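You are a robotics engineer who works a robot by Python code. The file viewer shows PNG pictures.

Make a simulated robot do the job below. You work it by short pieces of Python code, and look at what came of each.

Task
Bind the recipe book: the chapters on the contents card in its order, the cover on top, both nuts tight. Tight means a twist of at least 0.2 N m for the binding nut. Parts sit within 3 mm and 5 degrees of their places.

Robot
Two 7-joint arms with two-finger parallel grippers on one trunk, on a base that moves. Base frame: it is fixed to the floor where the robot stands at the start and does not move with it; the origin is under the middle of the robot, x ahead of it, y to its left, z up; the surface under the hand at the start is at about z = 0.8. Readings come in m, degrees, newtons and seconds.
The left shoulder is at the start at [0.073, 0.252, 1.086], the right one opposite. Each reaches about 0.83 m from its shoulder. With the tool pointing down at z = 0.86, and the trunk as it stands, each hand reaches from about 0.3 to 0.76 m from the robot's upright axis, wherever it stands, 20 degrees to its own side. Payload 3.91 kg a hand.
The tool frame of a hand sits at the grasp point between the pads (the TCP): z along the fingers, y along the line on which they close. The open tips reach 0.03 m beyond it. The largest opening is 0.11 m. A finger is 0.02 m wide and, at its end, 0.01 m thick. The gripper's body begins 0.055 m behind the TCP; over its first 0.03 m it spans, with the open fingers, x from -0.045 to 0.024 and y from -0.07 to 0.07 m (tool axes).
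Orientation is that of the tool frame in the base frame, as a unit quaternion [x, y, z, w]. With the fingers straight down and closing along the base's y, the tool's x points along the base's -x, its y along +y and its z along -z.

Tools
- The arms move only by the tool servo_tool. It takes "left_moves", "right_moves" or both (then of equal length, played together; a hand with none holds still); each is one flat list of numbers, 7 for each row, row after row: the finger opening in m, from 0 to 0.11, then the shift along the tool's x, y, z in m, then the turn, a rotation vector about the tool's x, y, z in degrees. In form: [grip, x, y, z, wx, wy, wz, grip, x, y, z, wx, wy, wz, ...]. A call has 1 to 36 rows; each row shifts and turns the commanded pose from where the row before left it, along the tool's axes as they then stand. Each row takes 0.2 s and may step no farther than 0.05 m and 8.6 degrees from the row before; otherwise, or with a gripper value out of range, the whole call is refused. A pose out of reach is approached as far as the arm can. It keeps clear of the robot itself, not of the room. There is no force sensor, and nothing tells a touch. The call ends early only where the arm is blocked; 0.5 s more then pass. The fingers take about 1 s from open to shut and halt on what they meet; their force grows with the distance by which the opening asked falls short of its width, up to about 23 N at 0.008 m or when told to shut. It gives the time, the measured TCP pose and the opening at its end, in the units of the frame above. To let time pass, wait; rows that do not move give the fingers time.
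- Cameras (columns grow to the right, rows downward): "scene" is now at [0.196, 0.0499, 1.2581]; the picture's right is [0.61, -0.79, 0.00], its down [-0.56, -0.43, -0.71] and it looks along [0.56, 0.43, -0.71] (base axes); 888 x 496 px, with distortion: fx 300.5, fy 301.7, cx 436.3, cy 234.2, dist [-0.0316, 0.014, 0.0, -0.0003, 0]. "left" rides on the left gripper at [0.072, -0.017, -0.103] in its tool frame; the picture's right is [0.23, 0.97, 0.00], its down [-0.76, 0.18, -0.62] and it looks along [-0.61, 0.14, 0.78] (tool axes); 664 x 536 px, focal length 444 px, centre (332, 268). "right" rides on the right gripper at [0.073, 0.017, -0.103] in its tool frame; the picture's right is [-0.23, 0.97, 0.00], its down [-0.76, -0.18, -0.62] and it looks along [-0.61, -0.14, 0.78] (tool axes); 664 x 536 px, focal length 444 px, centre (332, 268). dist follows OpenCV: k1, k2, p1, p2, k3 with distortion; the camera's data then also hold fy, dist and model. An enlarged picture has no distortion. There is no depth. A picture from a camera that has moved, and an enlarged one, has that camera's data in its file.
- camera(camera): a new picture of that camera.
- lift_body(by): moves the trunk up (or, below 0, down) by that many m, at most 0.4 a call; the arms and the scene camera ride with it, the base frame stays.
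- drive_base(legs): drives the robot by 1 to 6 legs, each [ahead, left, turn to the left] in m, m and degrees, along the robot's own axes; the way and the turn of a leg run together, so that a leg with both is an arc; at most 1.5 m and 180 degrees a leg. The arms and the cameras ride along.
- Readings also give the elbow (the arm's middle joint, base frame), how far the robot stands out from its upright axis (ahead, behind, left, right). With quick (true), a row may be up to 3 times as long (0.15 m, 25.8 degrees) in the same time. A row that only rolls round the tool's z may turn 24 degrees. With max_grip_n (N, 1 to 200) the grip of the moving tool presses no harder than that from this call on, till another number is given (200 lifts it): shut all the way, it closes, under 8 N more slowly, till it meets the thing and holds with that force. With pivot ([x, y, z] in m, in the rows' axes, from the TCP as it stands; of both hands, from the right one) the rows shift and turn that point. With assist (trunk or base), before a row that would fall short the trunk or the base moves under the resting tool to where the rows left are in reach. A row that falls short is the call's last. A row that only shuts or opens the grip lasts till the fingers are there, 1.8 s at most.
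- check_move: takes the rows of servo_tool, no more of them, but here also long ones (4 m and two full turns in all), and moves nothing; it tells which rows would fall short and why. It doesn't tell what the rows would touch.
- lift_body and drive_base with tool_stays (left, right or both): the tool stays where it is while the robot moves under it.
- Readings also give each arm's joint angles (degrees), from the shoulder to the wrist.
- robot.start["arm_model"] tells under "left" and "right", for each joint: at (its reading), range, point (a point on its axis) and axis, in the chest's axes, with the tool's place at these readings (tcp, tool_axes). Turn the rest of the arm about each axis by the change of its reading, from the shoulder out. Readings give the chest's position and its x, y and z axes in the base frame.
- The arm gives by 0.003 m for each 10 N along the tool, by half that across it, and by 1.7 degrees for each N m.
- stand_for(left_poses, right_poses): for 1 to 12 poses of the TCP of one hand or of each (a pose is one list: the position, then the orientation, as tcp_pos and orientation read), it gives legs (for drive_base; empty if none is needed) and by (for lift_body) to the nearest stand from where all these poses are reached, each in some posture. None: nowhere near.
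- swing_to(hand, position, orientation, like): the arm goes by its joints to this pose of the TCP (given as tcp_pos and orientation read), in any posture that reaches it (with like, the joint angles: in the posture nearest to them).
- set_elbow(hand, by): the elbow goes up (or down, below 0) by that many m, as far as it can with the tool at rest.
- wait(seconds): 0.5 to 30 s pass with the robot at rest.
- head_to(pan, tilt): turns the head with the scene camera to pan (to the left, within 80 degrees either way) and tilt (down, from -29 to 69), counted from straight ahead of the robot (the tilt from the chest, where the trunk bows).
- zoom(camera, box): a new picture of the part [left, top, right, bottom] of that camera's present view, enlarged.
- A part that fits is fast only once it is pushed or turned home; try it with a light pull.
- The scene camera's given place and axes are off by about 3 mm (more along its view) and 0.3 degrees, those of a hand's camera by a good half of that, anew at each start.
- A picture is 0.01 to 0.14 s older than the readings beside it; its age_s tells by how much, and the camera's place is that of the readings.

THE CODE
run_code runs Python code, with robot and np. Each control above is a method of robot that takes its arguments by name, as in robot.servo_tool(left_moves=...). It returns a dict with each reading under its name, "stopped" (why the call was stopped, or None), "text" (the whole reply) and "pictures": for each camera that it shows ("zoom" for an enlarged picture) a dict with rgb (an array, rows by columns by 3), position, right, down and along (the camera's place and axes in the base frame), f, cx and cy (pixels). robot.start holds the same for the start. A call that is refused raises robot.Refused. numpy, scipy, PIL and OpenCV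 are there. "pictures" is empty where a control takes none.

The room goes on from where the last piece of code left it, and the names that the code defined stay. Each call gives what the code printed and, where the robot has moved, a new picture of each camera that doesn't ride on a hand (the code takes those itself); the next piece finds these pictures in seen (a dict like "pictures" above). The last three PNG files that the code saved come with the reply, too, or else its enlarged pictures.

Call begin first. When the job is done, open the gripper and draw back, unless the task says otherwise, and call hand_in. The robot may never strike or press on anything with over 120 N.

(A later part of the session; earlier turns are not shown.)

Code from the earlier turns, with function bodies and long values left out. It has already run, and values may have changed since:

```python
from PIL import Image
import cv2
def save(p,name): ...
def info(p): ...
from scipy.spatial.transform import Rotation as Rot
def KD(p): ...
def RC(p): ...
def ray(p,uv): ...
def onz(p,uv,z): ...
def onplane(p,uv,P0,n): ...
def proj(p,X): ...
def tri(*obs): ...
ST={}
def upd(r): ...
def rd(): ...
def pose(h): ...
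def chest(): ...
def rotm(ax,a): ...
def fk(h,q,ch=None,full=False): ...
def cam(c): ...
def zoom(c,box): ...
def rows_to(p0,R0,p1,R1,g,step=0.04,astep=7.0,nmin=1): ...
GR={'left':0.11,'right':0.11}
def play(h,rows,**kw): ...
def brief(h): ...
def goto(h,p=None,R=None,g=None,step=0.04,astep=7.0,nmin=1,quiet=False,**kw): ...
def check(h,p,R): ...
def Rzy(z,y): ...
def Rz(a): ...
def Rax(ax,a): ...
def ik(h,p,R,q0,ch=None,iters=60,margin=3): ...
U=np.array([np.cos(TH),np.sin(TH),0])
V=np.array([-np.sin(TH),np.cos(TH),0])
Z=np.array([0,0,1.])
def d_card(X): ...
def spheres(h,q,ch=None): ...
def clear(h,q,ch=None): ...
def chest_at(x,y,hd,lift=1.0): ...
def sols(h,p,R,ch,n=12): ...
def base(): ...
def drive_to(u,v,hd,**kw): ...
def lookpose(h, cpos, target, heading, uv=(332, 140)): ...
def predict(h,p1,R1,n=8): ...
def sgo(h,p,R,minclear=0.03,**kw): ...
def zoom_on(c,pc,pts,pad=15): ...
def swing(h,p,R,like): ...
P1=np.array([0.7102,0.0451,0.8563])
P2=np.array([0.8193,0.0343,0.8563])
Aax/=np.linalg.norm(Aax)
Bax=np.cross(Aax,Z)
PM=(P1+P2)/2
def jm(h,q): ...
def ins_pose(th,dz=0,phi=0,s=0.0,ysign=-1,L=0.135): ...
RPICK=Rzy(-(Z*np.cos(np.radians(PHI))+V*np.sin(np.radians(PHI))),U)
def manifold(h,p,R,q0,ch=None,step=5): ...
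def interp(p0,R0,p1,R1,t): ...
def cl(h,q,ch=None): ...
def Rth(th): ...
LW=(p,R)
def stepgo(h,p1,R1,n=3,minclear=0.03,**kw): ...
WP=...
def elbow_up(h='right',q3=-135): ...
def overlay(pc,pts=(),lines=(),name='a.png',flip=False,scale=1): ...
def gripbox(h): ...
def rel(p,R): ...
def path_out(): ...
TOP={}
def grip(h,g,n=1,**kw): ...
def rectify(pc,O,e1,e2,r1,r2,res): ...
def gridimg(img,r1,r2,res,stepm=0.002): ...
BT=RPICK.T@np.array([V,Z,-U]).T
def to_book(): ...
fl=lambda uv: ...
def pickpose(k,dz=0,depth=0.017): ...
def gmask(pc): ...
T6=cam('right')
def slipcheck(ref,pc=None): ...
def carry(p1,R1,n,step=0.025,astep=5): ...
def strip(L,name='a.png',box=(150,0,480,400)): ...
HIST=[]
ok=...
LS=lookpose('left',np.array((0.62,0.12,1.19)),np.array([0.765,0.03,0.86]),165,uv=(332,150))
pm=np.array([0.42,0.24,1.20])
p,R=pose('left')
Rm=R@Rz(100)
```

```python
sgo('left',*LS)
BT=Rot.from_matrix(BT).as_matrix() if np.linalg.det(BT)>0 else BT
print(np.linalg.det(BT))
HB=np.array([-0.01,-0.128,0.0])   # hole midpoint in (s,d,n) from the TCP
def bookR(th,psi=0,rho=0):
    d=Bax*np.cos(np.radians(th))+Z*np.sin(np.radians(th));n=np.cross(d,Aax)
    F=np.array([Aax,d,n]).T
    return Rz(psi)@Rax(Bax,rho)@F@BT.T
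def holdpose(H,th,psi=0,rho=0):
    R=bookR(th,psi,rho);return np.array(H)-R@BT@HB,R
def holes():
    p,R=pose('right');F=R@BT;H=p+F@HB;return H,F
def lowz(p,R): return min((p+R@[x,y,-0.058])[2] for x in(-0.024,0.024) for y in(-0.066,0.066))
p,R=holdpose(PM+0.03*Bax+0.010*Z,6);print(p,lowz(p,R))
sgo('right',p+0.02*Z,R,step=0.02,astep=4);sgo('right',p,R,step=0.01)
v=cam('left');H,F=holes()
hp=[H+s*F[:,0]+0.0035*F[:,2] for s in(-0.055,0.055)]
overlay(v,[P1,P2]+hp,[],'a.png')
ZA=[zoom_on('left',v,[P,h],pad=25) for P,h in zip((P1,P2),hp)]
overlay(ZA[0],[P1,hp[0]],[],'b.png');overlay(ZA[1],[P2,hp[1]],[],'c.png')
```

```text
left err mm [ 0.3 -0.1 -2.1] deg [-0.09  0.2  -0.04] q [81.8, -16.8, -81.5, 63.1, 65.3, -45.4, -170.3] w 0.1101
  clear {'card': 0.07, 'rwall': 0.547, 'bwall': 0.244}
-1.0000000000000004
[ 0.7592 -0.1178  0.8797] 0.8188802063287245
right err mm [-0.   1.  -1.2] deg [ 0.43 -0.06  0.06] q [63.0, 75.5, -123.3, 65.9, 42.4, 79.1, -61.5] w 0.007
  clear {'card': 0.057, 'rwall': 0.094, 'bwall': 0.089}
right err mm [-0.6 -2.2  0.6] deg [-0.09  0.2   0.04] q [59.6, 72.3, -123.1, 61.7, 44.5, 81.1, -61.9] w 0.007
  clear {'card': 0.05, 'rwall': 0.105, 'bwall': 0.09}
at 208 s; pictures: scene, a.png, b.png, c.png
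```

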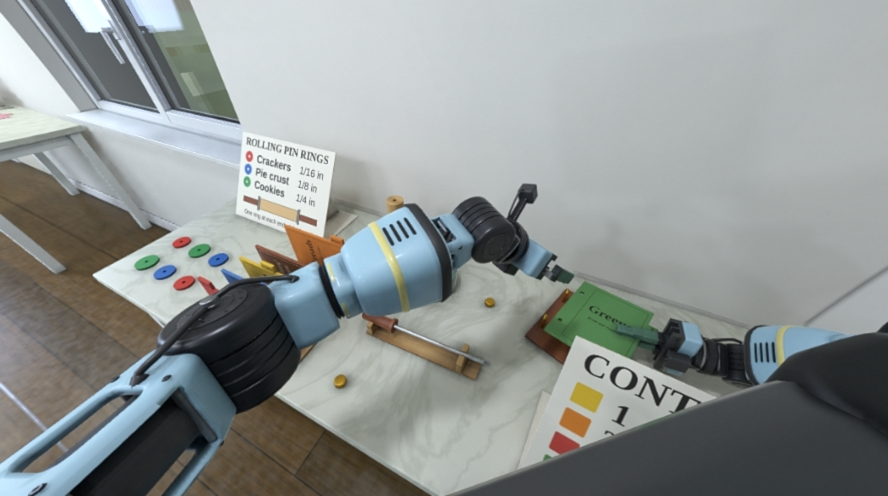

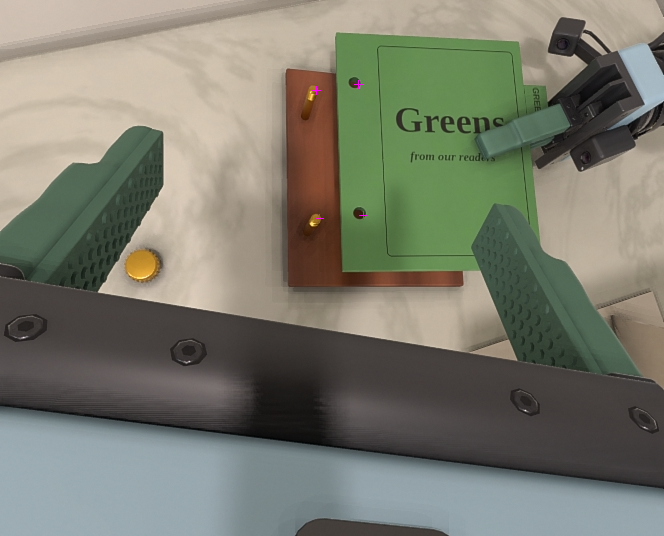

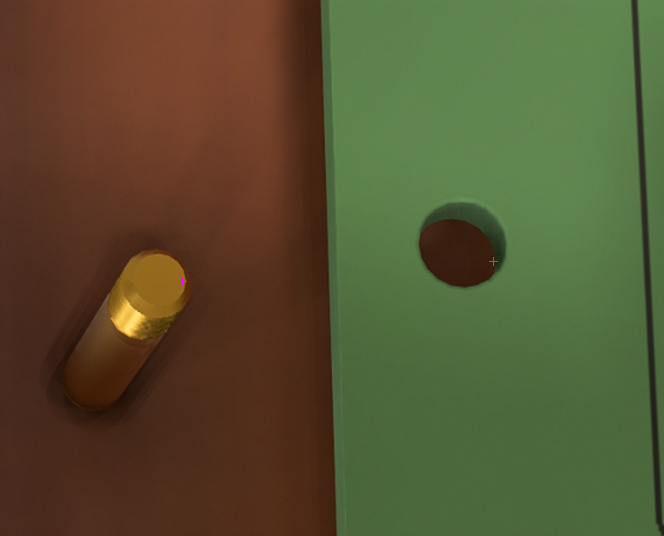

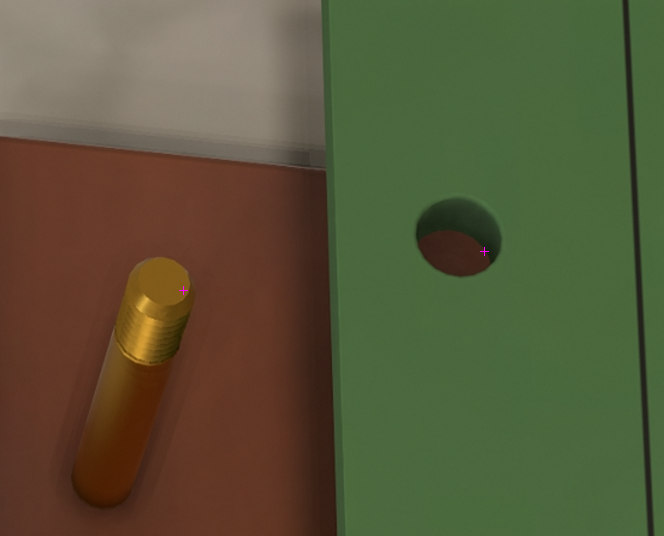

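```python
def fitcircle(pc,O,e1,e2,rs,search=0.005,res=0.00005,cap=None):
    w=search+max(rs)+0.001
    im=rectify(pc,O,e1,e2,(-w,w),(-w,w),res)
    g=cv2.GaussianBlur(np.log(im.astype(np.float32)+12),(0,0),2.0)
    gx=cv2.Sobel(g,cv2.CV_32F,1,0);gy=cv2.Sobel(g,cv2.CV_32F,0,1)
    th=np.linspace(0,2*np.pi,72,endpoint=False);c=np.cos(th);s=np.sin(th)
    if cap is None: cap=0.12
    def score(cx,cy,r):
        X=(cx[...,None]+r*c).astype(np.float32);Y=(cy[...,None]+r*s).astype(np.float32)
        Xi=np.clip(np.round(X).astype(int),0,im.shape[1]-1);Yi=np.clip(np.round(Y).astype(int),0,im.shape[0]-1)
        m=np.linalg.norm(gx[Yi,Xi]*c[:,None]+gy[Yi,Xi]*s[:,None],axis=-1)
        return np.sqrt(np.minimum(m,cap*4)).mean(-1)
    c0=w/res;n=search/res;best=(-1,)
    for r in rs:
        cx,cy=np.meshgrid(np.arange(c0-n,c0+n,2),np.arange(c0-n,c0+n,2));S=score(cx,cy,r/res);i=np.unravel_index(S.argmax(),S.shape)
        if S[i]>best[0]: best=(S[i],cx[i],cy[i],r)
    _,x,y,r=best
    cx,cy=np.meshgrid(np.arange(x-3,x+3,.5),np.arange(y-3,y+3,.5));S=score(cx,cy,r/res);i=np.unravel_index(S.argmax(),S.shape);x,y=cx[i],cy[i]
    vis=np.clip(im*(150/max(60,im.mean()))*0.8,0,255).astype(np.uint8)
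    for a in th[::2]: cv2.circle(vis,(int(round(x+r/res*np.cos(a))),int(round(y+r/res*np.sin(a)))),1,(255,0,255),-1)
    return O+(x*res-w)*e1+(y*res-w)*e2,r,cv2.resize(vis,(330,330))
PC=[P1+0.003*(-Bax),P2+0.003*(-Bax)]
def meas_posts(v,zs=None):
    out=[];ims=[]
    for i in range(2):
        z=zs[i] if zs else zoom_on('left',v,[PC[i]],pad=40)
        X,r,im=fitcircle(z,PC[i],Bax,-Aax,[0.0028,0.0029,0.003,0.0031],0.004);out.append(X);ims.append(im)
    return out,ims
def meas_holes(v,zs=None,off=0.003):
    H,F=holes();out=[];ims=[]
    for i,s in enumerate((-0.055,0.055)):
        O=H+s*F[:,0]+0.0035*F[:,2]-off*F[:,1]
        z=zs[i] if zs else zoom_on('left',v,[O],pad=40)
        X,r,im=fitcircle(z,O,F[:,1],-F[:,0],[0.0048,0.0049,0.005,0.0051,0.0052],0.005);out.append(X-0.0035*F[:,2]);ims.append(im)
    return out,ims
def ab(X): return np.round(np.array([X@Aax,X@Bax,X[2]])*1000,2)
PP,i1=meas_posts(v,ZA);HH,i2=meas_holes(v,ZA)
print('posts',[ab(X-PM) for X in PP],np.linalg.norm(PP[0]-PP[1]));print('holes',[ab(X-PM) for X in HH],np.linalg.norm(HH[0]-HH[1]),'nominal',ab(holes()[0]-PM))
Image.fromarray(np.hstack(i1+i2)).save('a.png')
vr=cam('right');H,F=holes();h1=H-0.055*F[:,0]-0.0035*F[:,2]
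zr=zoom_on('right',vr,[P1,h1],pad=40)
edge=[H-0.015*F[:,1]-0.0035*F[:,2]+s*F[:,0] for s in(-0.1,0.0)]
overlay(zr,[P1,h1],[edge],'b.png')
```

```text
posts [array([-54.57,  -2.58,   0.  ]), array([55.72, -2.3 ,  0.  ])] 0.11028359512153854
holes [array([-53.44,  28.92,  10.22]), array([56.21, 29.29,  9.9 ])] 0.10965092338872487 nominal [-0.53 32.26 10.4 ]
at 208 s; pictures: a.png, b.png
```

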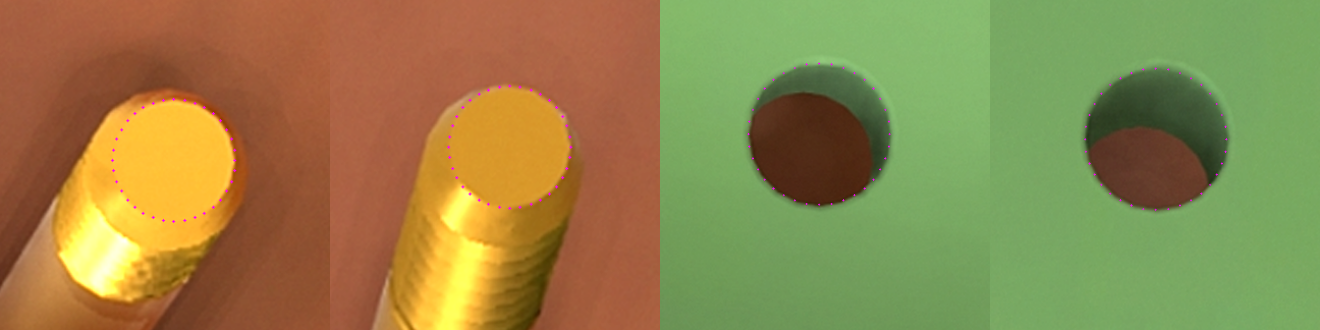

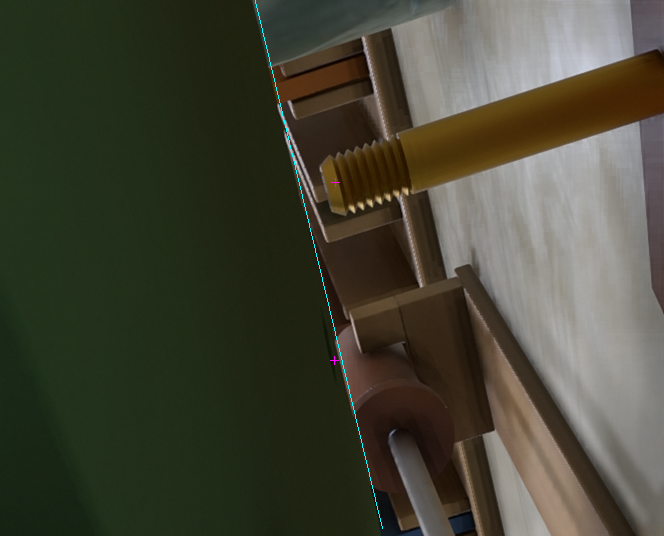

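```python
def register(v0,v1,X,half=22):
    u,w=np.round(proj(v0,X)[0]).astype(int)
    f=lambda v:cv2.GaussianBlur(cv2.cvtColor(v['rgb'],cv2.COLOR_RGB2GRAY).astype(np.float32),(0,0),0.8)[w-half:w+half,u-half:u+half]
    M=np.eye(2,3,dtype=np.float32)
    cc,M=cv2.findTransformECC(f(v0),f(v1),M,cv2.MOTION_TRANSLATION,(3,100,1e-6),None,1)
    return M[:,2]
def asref(z,v0,sh):
    z=dict(z);k=z['f']/v0['f']
    for n in('position','right','down','along'): z[n]=v0[n]
    z['cx']=z['cx']+sh[0]*k;z['cy']=z['cy']+sh[1]*k
    return z
REF=v;NUT1=onz(REF,(143,264),0.812);print(NUT1)
def offsets(PP,REF,name='a.png',dzfix=None):
    v=cam('left');sh=register(REF,v,NUT1)
    H,F=holes();zs=[]
    for s in(-0.055,0.055):
        zs.append(asref(zoom_on('left',v,[H+s*F[:,0]+0.0035*F[:,2]-0.003*F[:,1]],pad=40),REF,sh))
    HH,ims=meas_holes(v,zs)
    o=np.array(REF['position']);k=np.linalg.norm(PP[0]-PP[1])/np.linalg.norm(HH[0]-HH[1])
    dzs=(k-1)*(HH[0][2]-o[2])
    if dzfix is not None: k=1+dzfix/(HH[0][2]-o[2])
    H2=[o+(h-o)*k for h in HH]
    E=[h-p for h,p in zip(H2,PP)]
    yaw=np.degrees(np.arctan2(-(E[1]-E[0])@Bax,0.11))
    print('shift px',sh,'dz by scale',round(dzs*1000,2),'hole-post',ab(E[0]),ab(E[1]),'yaw',round(yaw,2),'nominal',ab(H-PM))
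    Image.fromarray(np.hstack(ims)).save(name)
    return (E[0]+E[1])/2,yaw
def nudge(dp=(0,0,0),yaw=0,tilt=0,step=0.008,g=None):
    # shift of the hole midpoint, yaw about it, tilt (fore edge up) about it; relative to the commanded pose
    p,R=pose('right');H,F=holes()
    D=Rz(yaw)@Rax(Aax,-tilt)
    p1=H+np.array(dp,float)+D@(p-H)
    return goto('right',p1,D@R,step=step,astep=1.5,quiet=True,g=g)
nudge(-0.00145*Aax-0.032*Bax)
E,yaw=offsets(PP,REF,dzfix=-0.0014)
```

```text
[0.6942 0.1849 0.812 ]
shift px [-0.0194  0.0183] dz by scale -0.83 hole-post [0.74 0.13 8.1 ] [0.93 0.25 7.45] yaw -0.07 nominal [-0.91 -1.07  9.34]
at 209 s; pictures: scene, a.png
```

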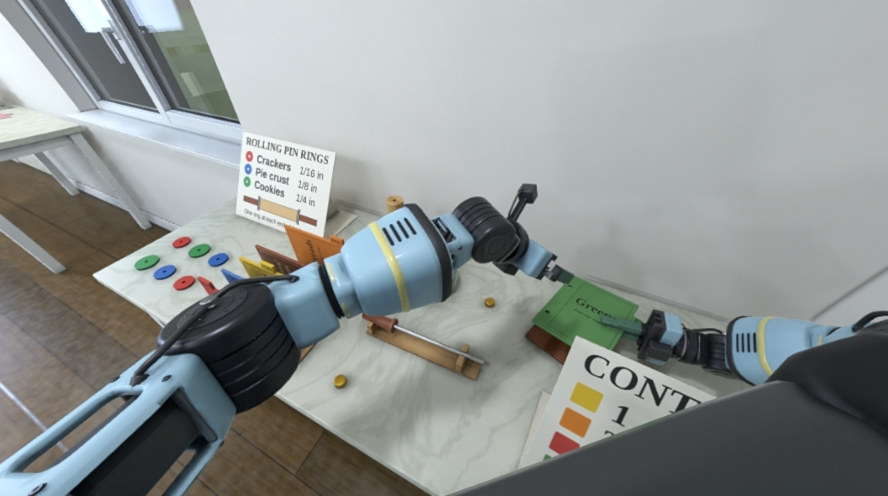

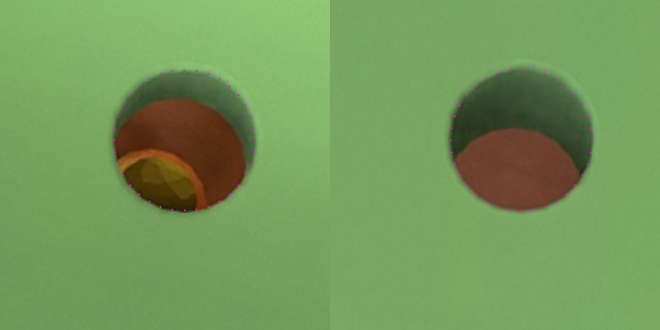

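```python
nudge(-0.0007*Aax-0.0001*Bax-0.0042*Z,step=0.003)
E,yaw=offsets(PP,REF,dzfix=-0.0012)
def sideview(name='b.png'):
    vr=cam('right');H,F=holes();h1=H-0.055*F[:,0]-0.0035*F[:,2]
    zr=zoom_on('right',vr,[P1,h1],pad=45)
    im=np.clip(255*(zr['rgb']/255.)**0.6,0,255).astype(np.uint8);Image.fromarray(im).save(name);return zr
zr=sideview();print(lowz(*pose('right')))
```

```text
shift px [-0.0863  0.0082] dz by scale -2.63 hole-post [-1.1   0.02  5.41] [-1.58  0.09  4.91] yaw -0.04 nominal [-2.42  0.08  6.65]
0.8154357588465844
at 210 s; pictures: scene, a.png, b.png
```

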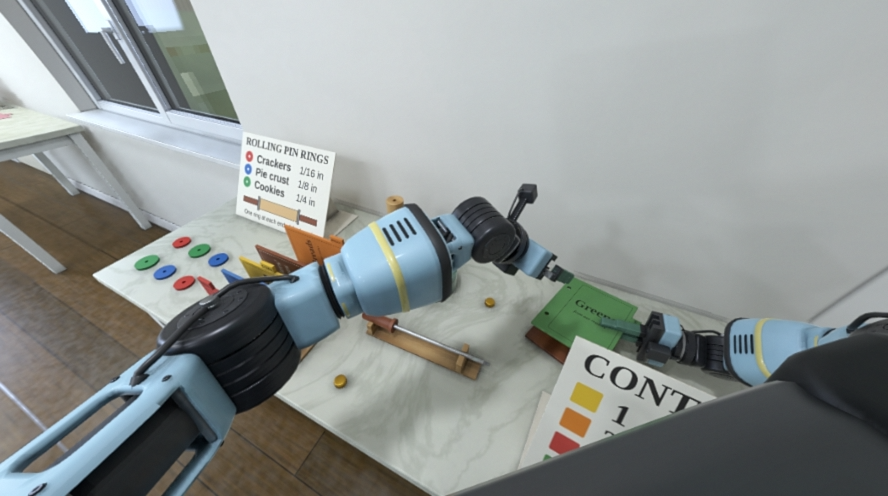

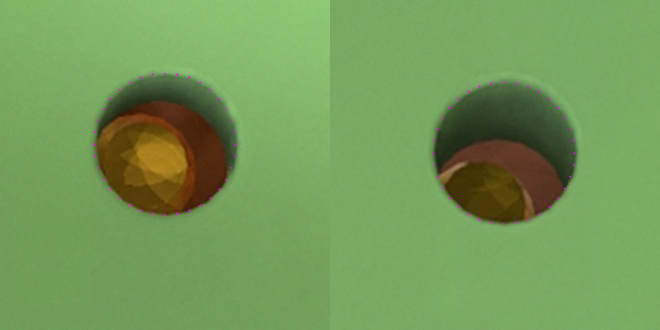

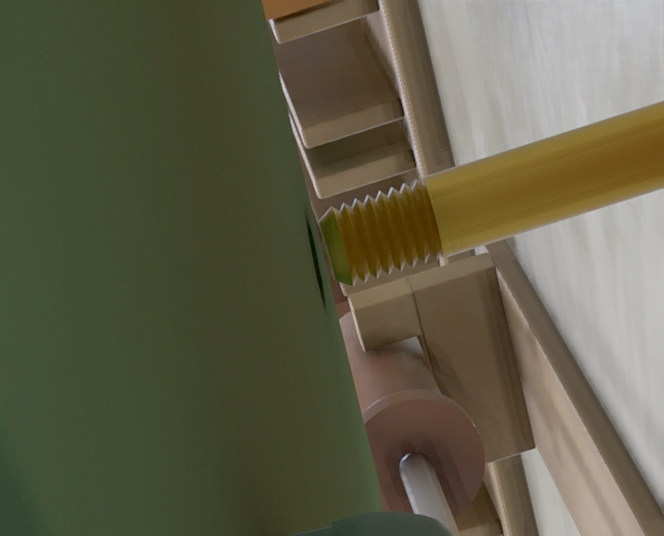

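```python
nudge(0.0008*Aax-0.003*Z,step=0.002)
E,yaw=offsets(PP,REF,dzfix=-0.0014)
zr=sideview();print(lowz(*pose('right')))
```

```text
shift px [-0.0449 -0.0085] dz by scale -1.6 hole-post [ 0.65 -0.03  0.8 ] [0.58 0.17 0.15] yaw -0.1 nominal [-2.55 -0.31  2.14]
0.8108915677848032
at 211 s; pictures: scene, a.png, b.png
```

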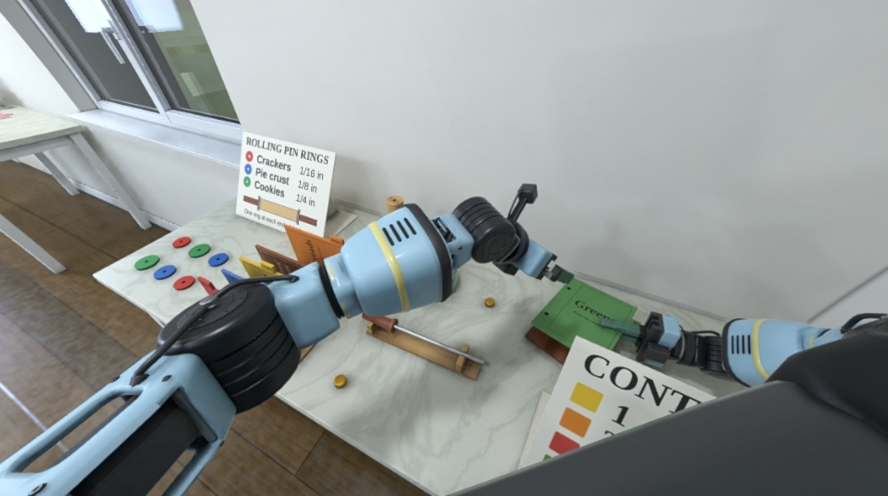

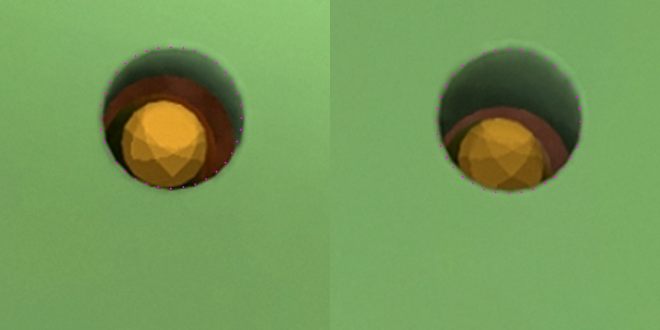

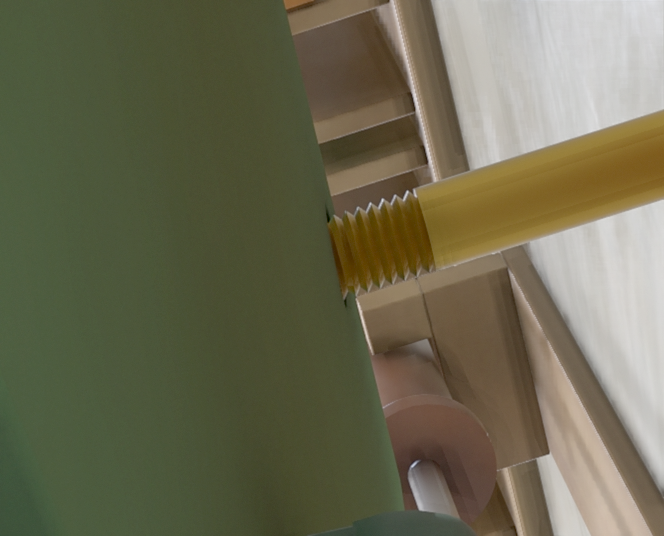

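```python
nudge(-0.005*Z,step=0.002);print(lowz(*pose('right')),ab(holes()[0]-PM))
nudge(-0.006*Z,tilt=2,step=0.002);print(lowz(*pose('right')),ab(holes()[0]-PM))
zr=sideview()
v=cam('left');save(zoom_on('left',v,[PC[0],PC[1]],pad=30),'a.png');brief('right')
```

```text
0.8059915677848032 [-2.54 -1.22 -2.76]
0.8074487198474184 [-1.52 -1.65 -7.9 ]
right p [ 0.7611 -0.0856  0.8665] z [-0.2504  0.9592 -0.131 ] y [-0.0206 -0.1406 -0.9899] w 0.007 q [60.0, 69.0, -121.4, 60.3, 43.9, 76.4, -60.0] elb [0.6601, -0.3237, 1.1576]
at 212 s; pictures: scene, b.png, a.png
```

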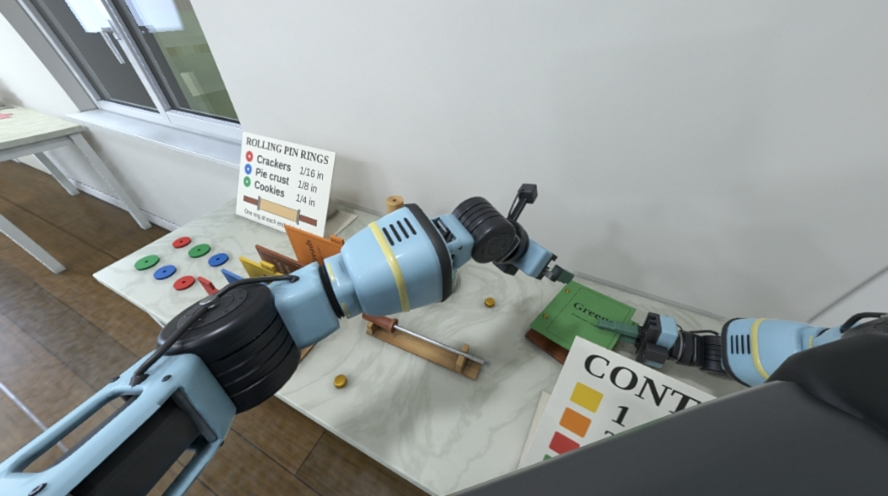

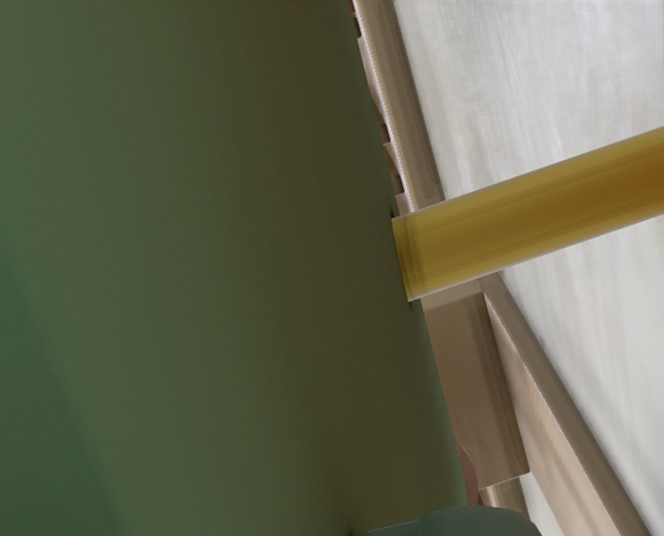

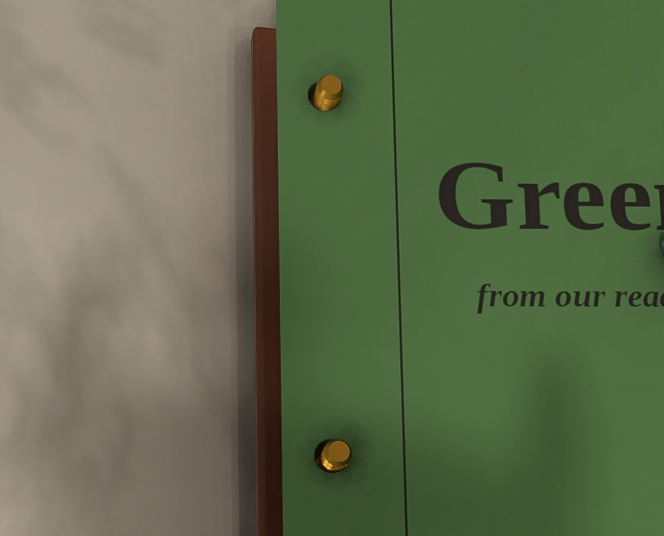

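```python
def slowopen(h,w0,w1,dw=0.004):
    ws=list(np.arange(w0+dw,w1,dw))+[w1]
    GR[h]=w1
    return play(h,[[float(w),0,0,0,0,0,0] for w in ws])
slowopen('right',0.007,0.03)
a=cam('right')
slowopen('right',0.03,0.062)
b=cam('right');brief('right')
Image.fromarray(np.hstack([a['rgb'][:400],b['rgb'][:400]])).save('a.png')
save(cam('left'),'b.png')
```

```text
right p [ 0.7613 -0.0853  0.8664] z [-0.2515  0.9577 -0.1398] y [-0.0152 -0.1484 -0.9888] w 0.0627 q [60.2, 69.2, -121.3, 60.6, 43.5, 75.9, -59.9] elb [0.6617, -0.3258, 1.1593]
at 216 s; pictures: scene, a.png, b.png
```

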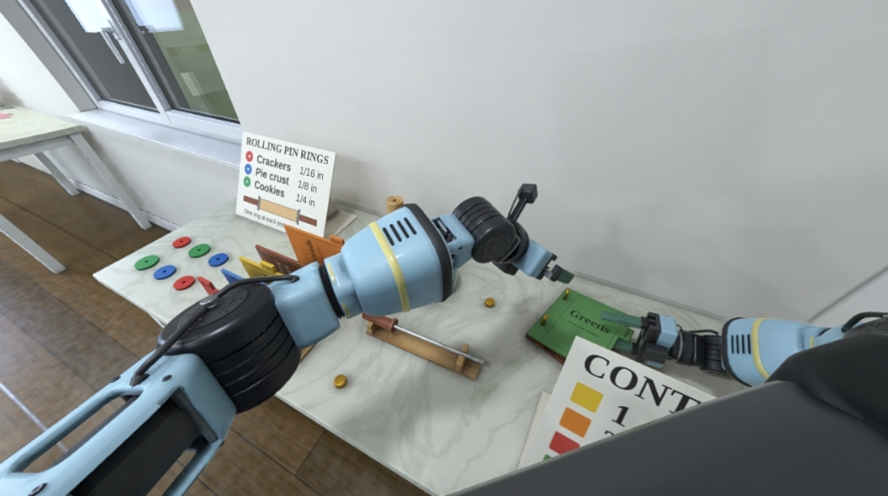

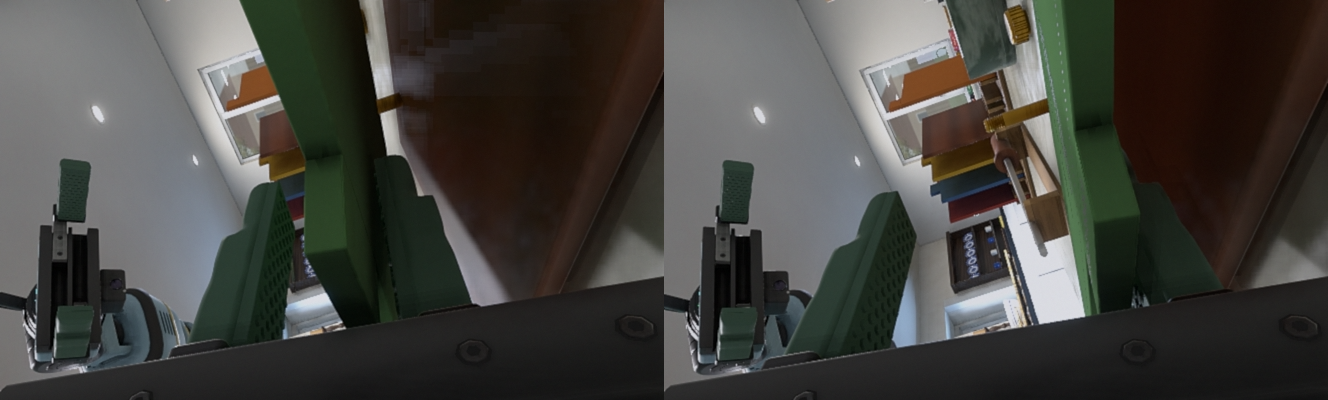

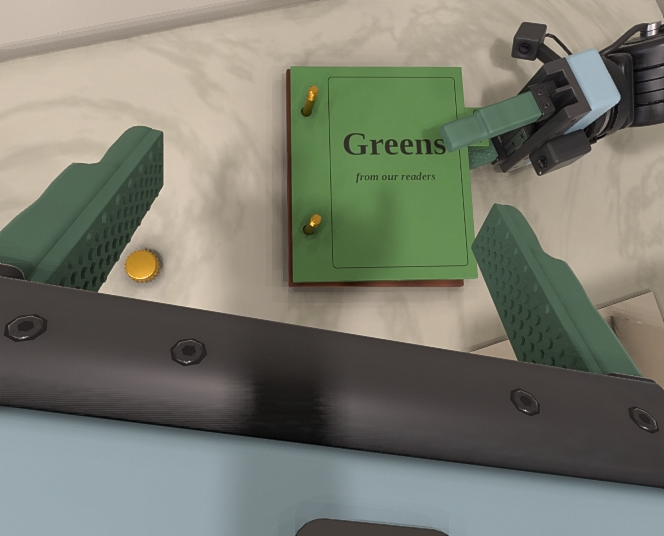

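```python
slowopen('right',0.062,0.068,0.006)
elbow_up()
p,R=pose('right')
sgo('right',p+0.062*Bax+0.01*Aax,R,step=0.006,minclear=0.025)
b=cam('right');save(b,'a.png')
v=cam('left');save(v,'b.png')
```

```text
dz 0.0068 [  68.   67. -135.   60.   51.   79.  -63.]
None [63.6, 67.8, -128.1, 60.0, 47.3, 77.9, -61.5] {'card': 0.051, 'rwall': 0.128, 'bwall': 0.079} tool moved [-0.0001 -0.0001 -0.0003]
right err mm [-2.5 -1.7  1.5] deg [ 0.07  0.08 -0.1 ] q [56.0, 71.5, -123.8, 56.4, 45.3, 84.9, -61.3] w 0.0678
  clear {'card': 0.044, 'rwall': 0.075, 'bwall': 0.092}
at 220 s; pictures: scene, a.png, b.png
```

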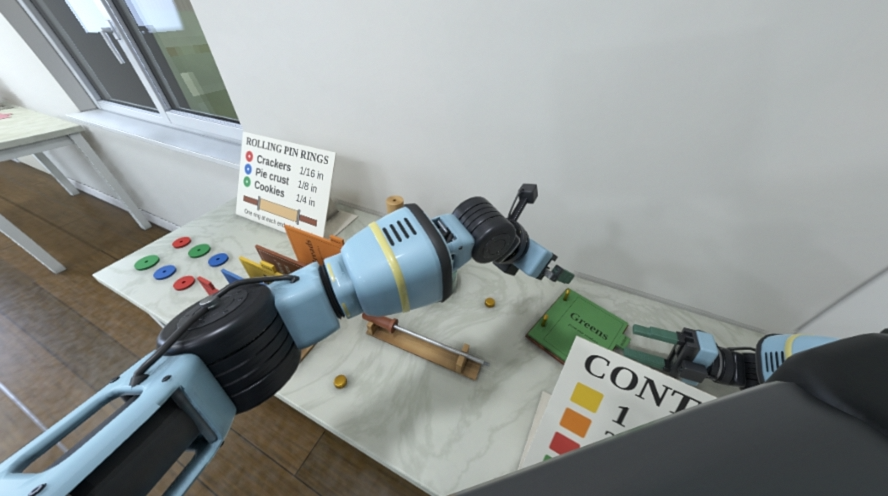

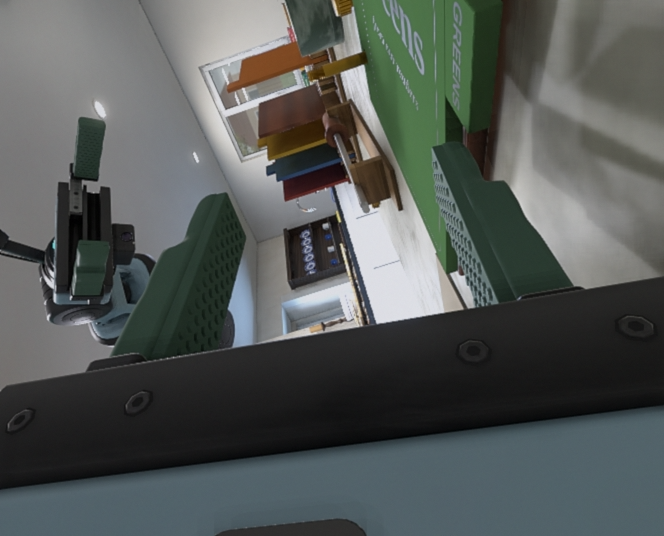

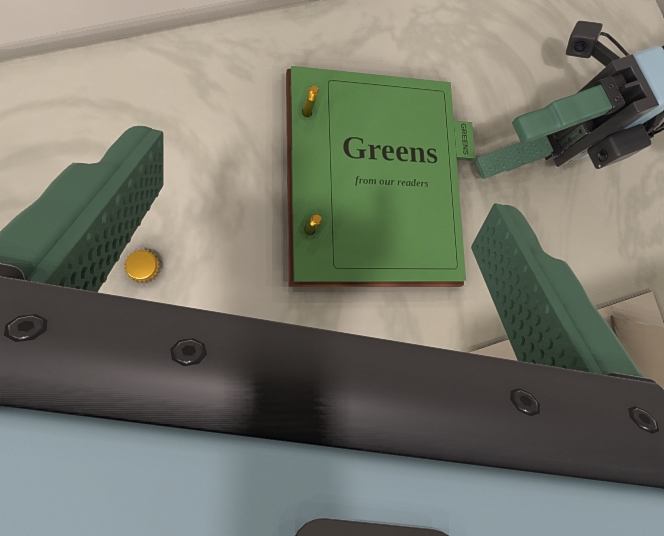

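```python
LM=(np.array([0.47,0.21,1.20]),LS[1])
LP=(np.array([0.14,0.37,1.25]),Rz(45)@LS[1])
def leave_book():
    p,R=pose('right')
    if not sgo('right',p+0.045*Z,R,g=0.034,quiet=True,minclear=0.025): return False
    if not(sgo('left',*LM,quiet=True) and sgo('left',*LP)): return False
    return path_out()
RACKV=0.28
def to_rack(k):
    if not sgo('right',(0.56,0.17,1.14),RPICK,quiet=True): return False
    drive_to(0.115,RACKV,base()[2])
    p,R=pickpose(k,0.075)
    ok=sgo('right',p+0.07*Z,R,quiet=True) and sgo('right',p,R)
    v=cam('right')
    overlay(v,[],[[TOP[k]-0.1*V,TOP[k]+0.1*V],[p,p-0.075*Z]],'a.png')
    return ok
if leave_book(): to_rack('r')
```

```text
clear {'card': 0.067, 'rwall': 0.074, 'bwall': 0.092}
  clear {'card': 0.276, 'rwall': 0.67, 'bwall': 0.385}
left err mm [-0.8  0.8 -1.8] deg [-0.09 -0.35 -0.52] q [89.9, 80.4, -55.2, 137.8, 83.7, -65.9, -144.0] w 0.1101
  clear {'card': 0.553, 'rwall': 0.67, 'bwall': 0.672}
  clear {'card': 0.074, 'rwall': 0.071, 'bwall': 0.079}
  clear {'card': 0.079, 'rwall': 0.084, 'bwall': 0.072}
  clear {'card': 0.092, 'rwall': 0.111, 'bwall': 0.063}
  clear {'card': 0.132, 'rwall': 0.134, 'bwall': 0.067}
  clear {'card': 0.145, 'rwall': 0.197, 'bwall': 0.072}
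  clear {'card': 0.177, 'rwall': 0.287, 'bwall': 0.083}
  clear {'card': 0.199, 'rwall': 0.286, 'bwall': 0.146}
right p [0.6397 0.1901 1.1201] z [ 0.0856 -0.3315 -0.9396] y [ 0.9663  0.2572 -0.0027] w 0.0338 q [120.0, 21.8, -125.0, 69.4, -64.6, 94.4, -12.3] elb [0.6076, -0.0473, 1.3627]
  clear {'card': 0.211, 'rwall': 0.286, 'bwall': 0.229}
base u,v,hd 0.11891106530267616 0.2857795803562296 55.2 None
  clear {'card': 0.334, 'rwall': 0.701, 'bwall': 0.309}
right err mm [0.4 0.5 1.3] deg [-0.14  0.16 -0.13] q [119.9, 3.9, -121.5, 105.2, -59.9, 73.0, 34.5] w 0.0338
  clear {'card': 0.334, 'rwall': 0.701, 'bwall': 0.307}
at 242 s; pictures: scene, a.png
```

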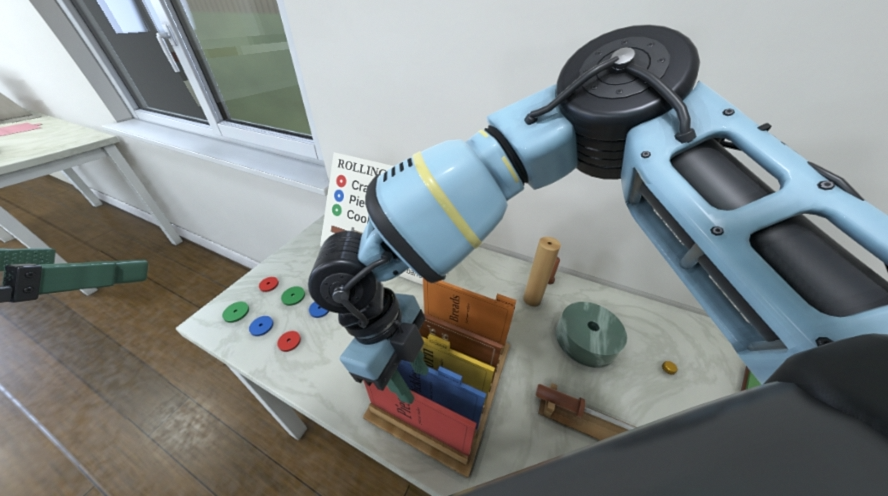

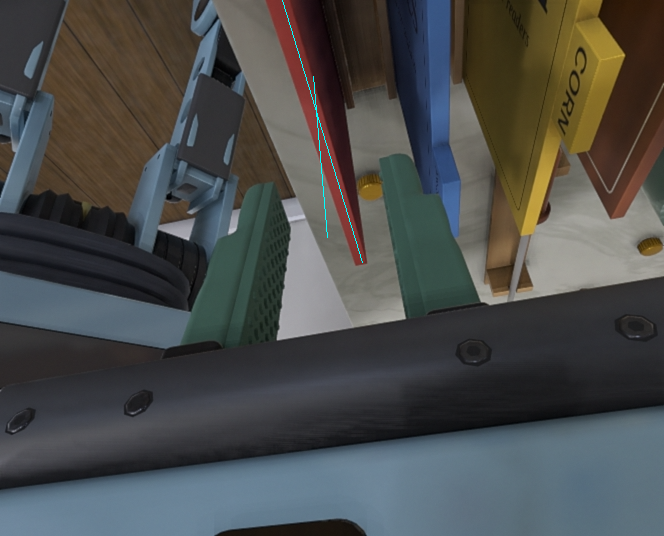

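```python
def pick(k,depth=0.017):
    goto('right',*pickpose(k,0.055,depth),g=0.026,quiet=True)
    goto('right',*pickpose(k,0,depth),step=0.012)
    grip('right',0.0,2,max_grip_n=200)
    global HIST
    HIST=[cam('right')]
    p,R=pose('right');print('grip pose rel. top',(p-TOP[k])@U,(p-TOP[k])@V,(p-TOP[k])[2])
    if ST['right_width']<0.005: return False
    goto('right',p+0.045*Z,R,step=0.01,quiet=True);HIST.append(cam('right'))
    return carry(p+0.21*Z,R,1)
def drive_back():
    for v in(0.14,0.0,-0.13):
        drive_to(0.116,v,base()[2]);HIST.append(cam('right'));print('w',ST['right_width'])
        if ST['right_width']<0.005: print('LOST');return False
    return True
ok=pick('r')
if ok:
    p,R=pose('right')
    ok=carry(0.585*U+(p@V)*V+p[2]*Z,R,1) and drive_back()
strip(HIST)
```

```text
right err mm [ 0.5  0.6 -0.2] deg [ 0.   -0.21  0.01] q [111.9, 0.2, -127.7, 101.6, -66.5, 66.6, 36.0] w 0.0257
width 0.0068
grip pose rel. top 0.0008794710590817959 0.010504462073043853 -0.017199999999999993
  clear {'card': 0.334, 'rwall': 0.702, 'bwall': 0.315}
w 0.0068 t 248.4
  clear {'card': 0.335, 'rwall': 0.701, 'bwall': 0.23}
w 0.0068 t 250.8
base u,v,hd 0.11241851357589959 0.13571517161093405 54.9 None
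w 0.0068
base u,v,hd 0.11654469912865642 0.00405870730786909 54.8 None
w 0.0068
base u,v,hd 0.11574080670560989 -0.13023296688294653 54.8 None
w 0.0068
at 257 s; pictures: scene, a.png
```

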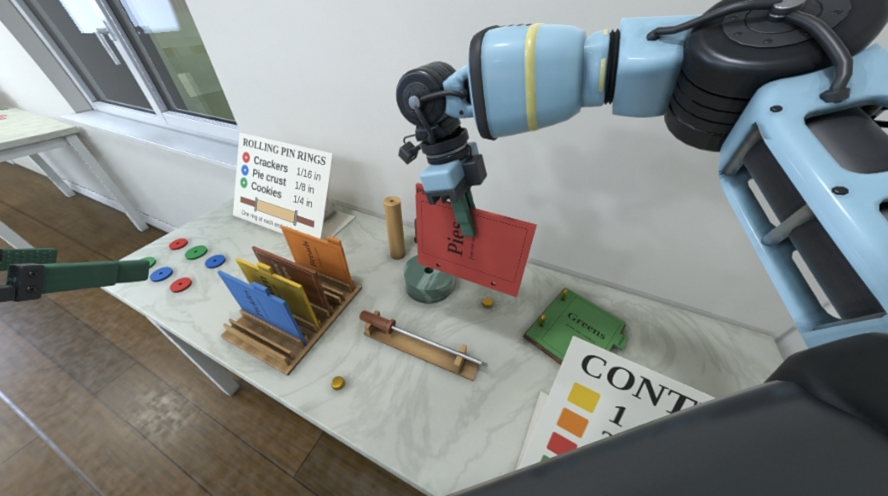

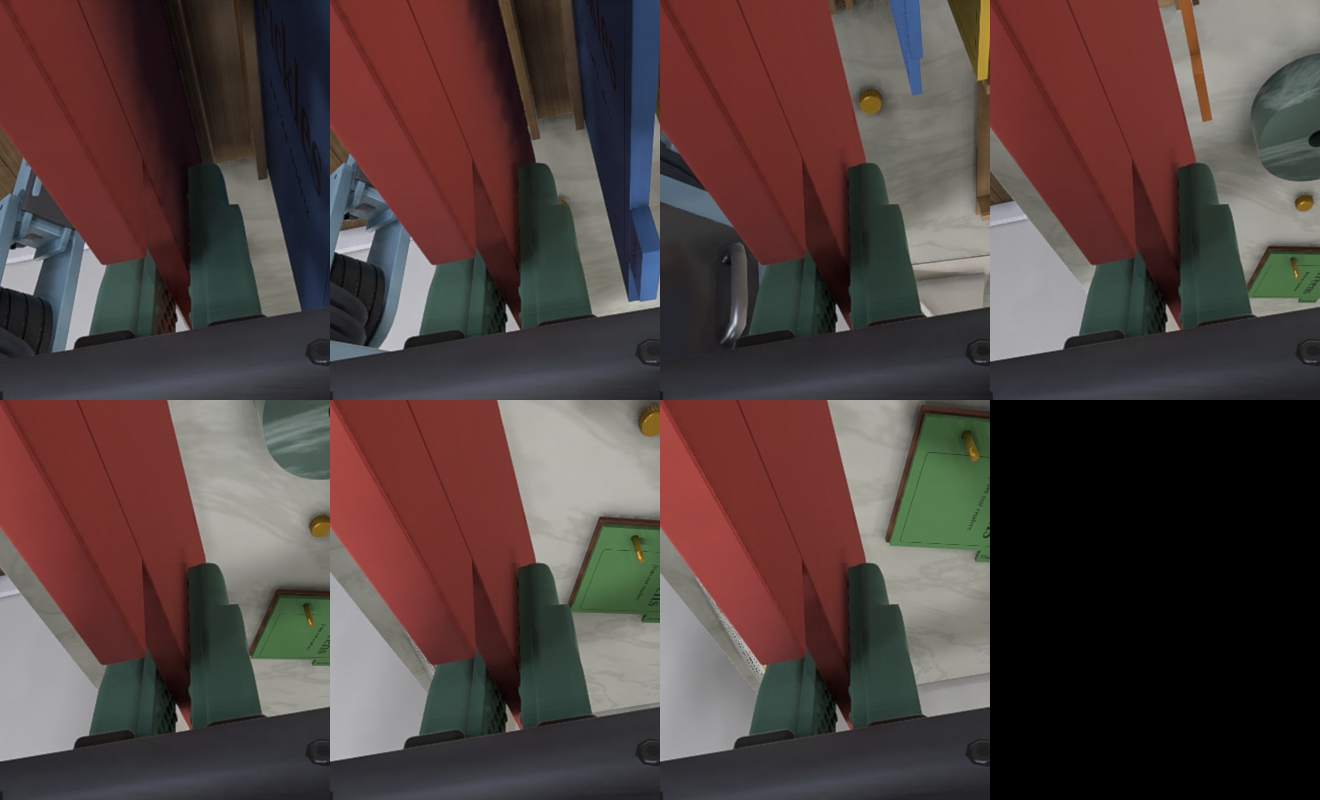

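```python
def carry_in():
    global HIST
    HIST=HIST[-1:]
    if not(carry((0.65,0.17,1.10),RPICK,1) and carry(*WP[1],2) and carry(*WP[2],2)): return False
    elbow_up()
    if not carry(*WP[3],2): return False
    elbow_up()
    if not(sgo('left',*LM,quiet=True) and sgo('left',*LS)): return False
    p,R=holdpose(PM+0.03*Bax+0.010*Z,6)
    return sgo('right',p+0.02*Z,R,step=0.02,astep=4,quiet=True) and sgo('right',p,R,step=0.01,quiet=True)
def reference():
    global REF,PP
    REF=cam('left')
    PP,i1=meas_posts(REF)
    print('posts',[ab(X-PM) for X in PP],np.linalg.norm(PP[0]-PP[1]))
    E,yaw=offsets(PP,REF,dzfix=-0.0013)
    Image.fromarray(np.hstack(i1+[np.array(Image.open('a.png'))])).save('a.png')
    sideview();save(REF,'c.png')
    return E,yaw
if carry_in():
    E,yaw=reference()
```

```text
clear {'card': 0.193, 'rwall': 0.286, 'bwall': 0.143}
w 0.0068 t 258.5
  clear {'card': 0.169, 'rwall': 0.285, 'bwall': 0.08}
w 0.0068 t 261.4
  clear {'card': 0.145, 'rwall': 0.179, 'bwall': 0.072}
w 0.0068 t 264.3
  clear {'card': 0.119, 'rwall': 0.118, 'bwall': 0.071}
w 0.0068 t 265.7
  clear {'card': 0.079, 'rwall': 0.096, 'bwall': 0.066}
w 0.0068 t 266.9
dz 0.0367 [  95.   72. -134.   86.   32.   42.  -44.]
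None [94.9, 73.3, -132.4, 86.8, 30.0, 41.0, -42.1] {'card': 0.102, 'rwall': 0.118, 'bwall': 0.066} tool moved [ 0.0001  0.0002 -0.0003]
  clear {'card': 0.085, 'rwall': 0.087, 'bwall': 0.073}
w 0.0068 t 269.8
  clear {'card': 0.076, 'rwall': 0.069, 'bwall': 0.082}
w 0.0068 t 270.9
dz 0.005 [  84.   81. -135.   77.   34.   65.  -53.]
None [73.4, 82.4, -121.3, 77.3, 29.9, 63.1, -50.8] {'card': 0.076, 'rwall': 0.07, 'bwall': 0.081} tool moved [0.0001 0.0005 0.0005]
  clear {'card': 0.278, 'rwall': 0.671, 'bwall': 0.383}
left err mm [ 1.6 -1.4 -0.7] deg [ 0.12 -0.09 -0.3 ] q [81.1, -16.3, -80.8, 64.0, 64.3, -45.9, -170.1] w 0.1101
  clear {'card': 0.07, 'rwall': 0.545, 'bwall': 0.242}
  clear {'card': 0.06, 'rwall': 0.089, 'bwall': 0.088}
  clear {'card': 0.051, 'rwall': 0.103, 'bwall': 0.089}
posts [array([-53.39,  -0.7 ,   0.  ]), array([56.77, -0.52,  0.  ])] 0.11015839125943909
shift px [-0.0026  0.0095] dz by scale -1.94 hole-post [ 2.27 30.68  8.7 ] [ 2.06 30.85  8.57] yaw -0.09 nominal [-1.38 29.37  9.9 ]
at 278 s; pictures: scene, a.png, b.png, c.png
```

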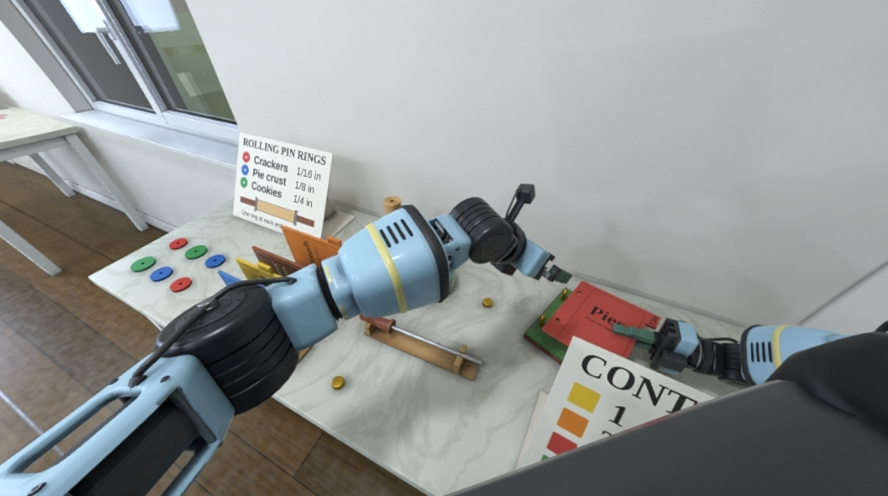

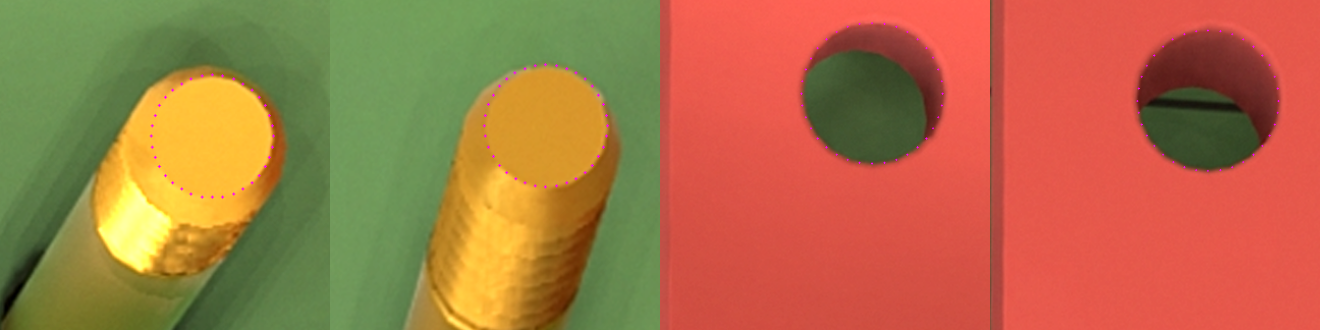

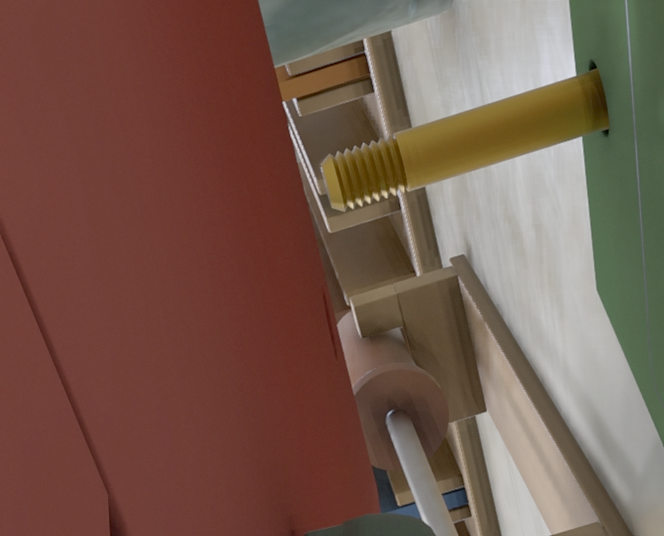

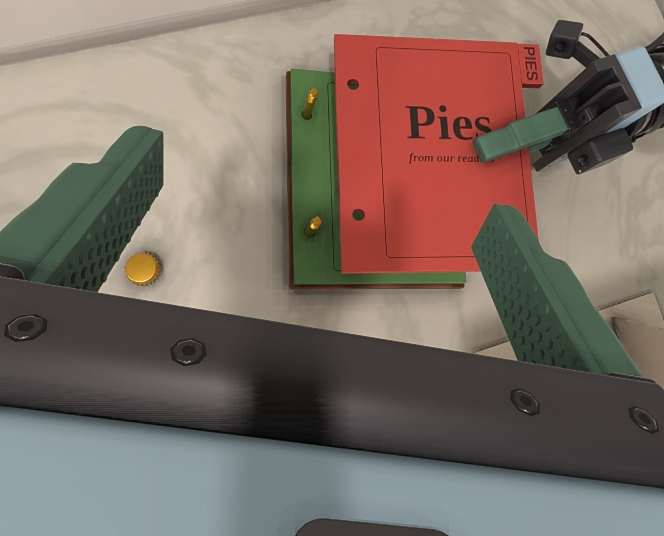

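```python
def flat(E): return np.array([E[0],E[1],0])
nudge(-flat(E),yaw=0)
E,yaw=offsets(PP,REF,dzfix=-0.0015)
nudge(-0.8*flat(E)-(E[2]-0.005)*Z,step=0.002)
E,yaw=offsets(PP,REF,dzfix=-0.0015)
zr=sideview()
```

```text
shift px [0.0832 0.1024] dz by scale -0.54 hole-post [ 0.75 -0.04  7.75] [ 1.08 -0.01  7.92] yaw -0.02 nominal [-3.23 -0.7   9.35]
shift px [-0.049   0.1215] dz by scale -2.03 hole-post [-0.29 -0.43  5.63] [-0.47 -0.31  5.69] yaw -0.06 nominal [-4.07 -1.49  7.14]
at 279 s; pictures: scene, a.png, b.png
```

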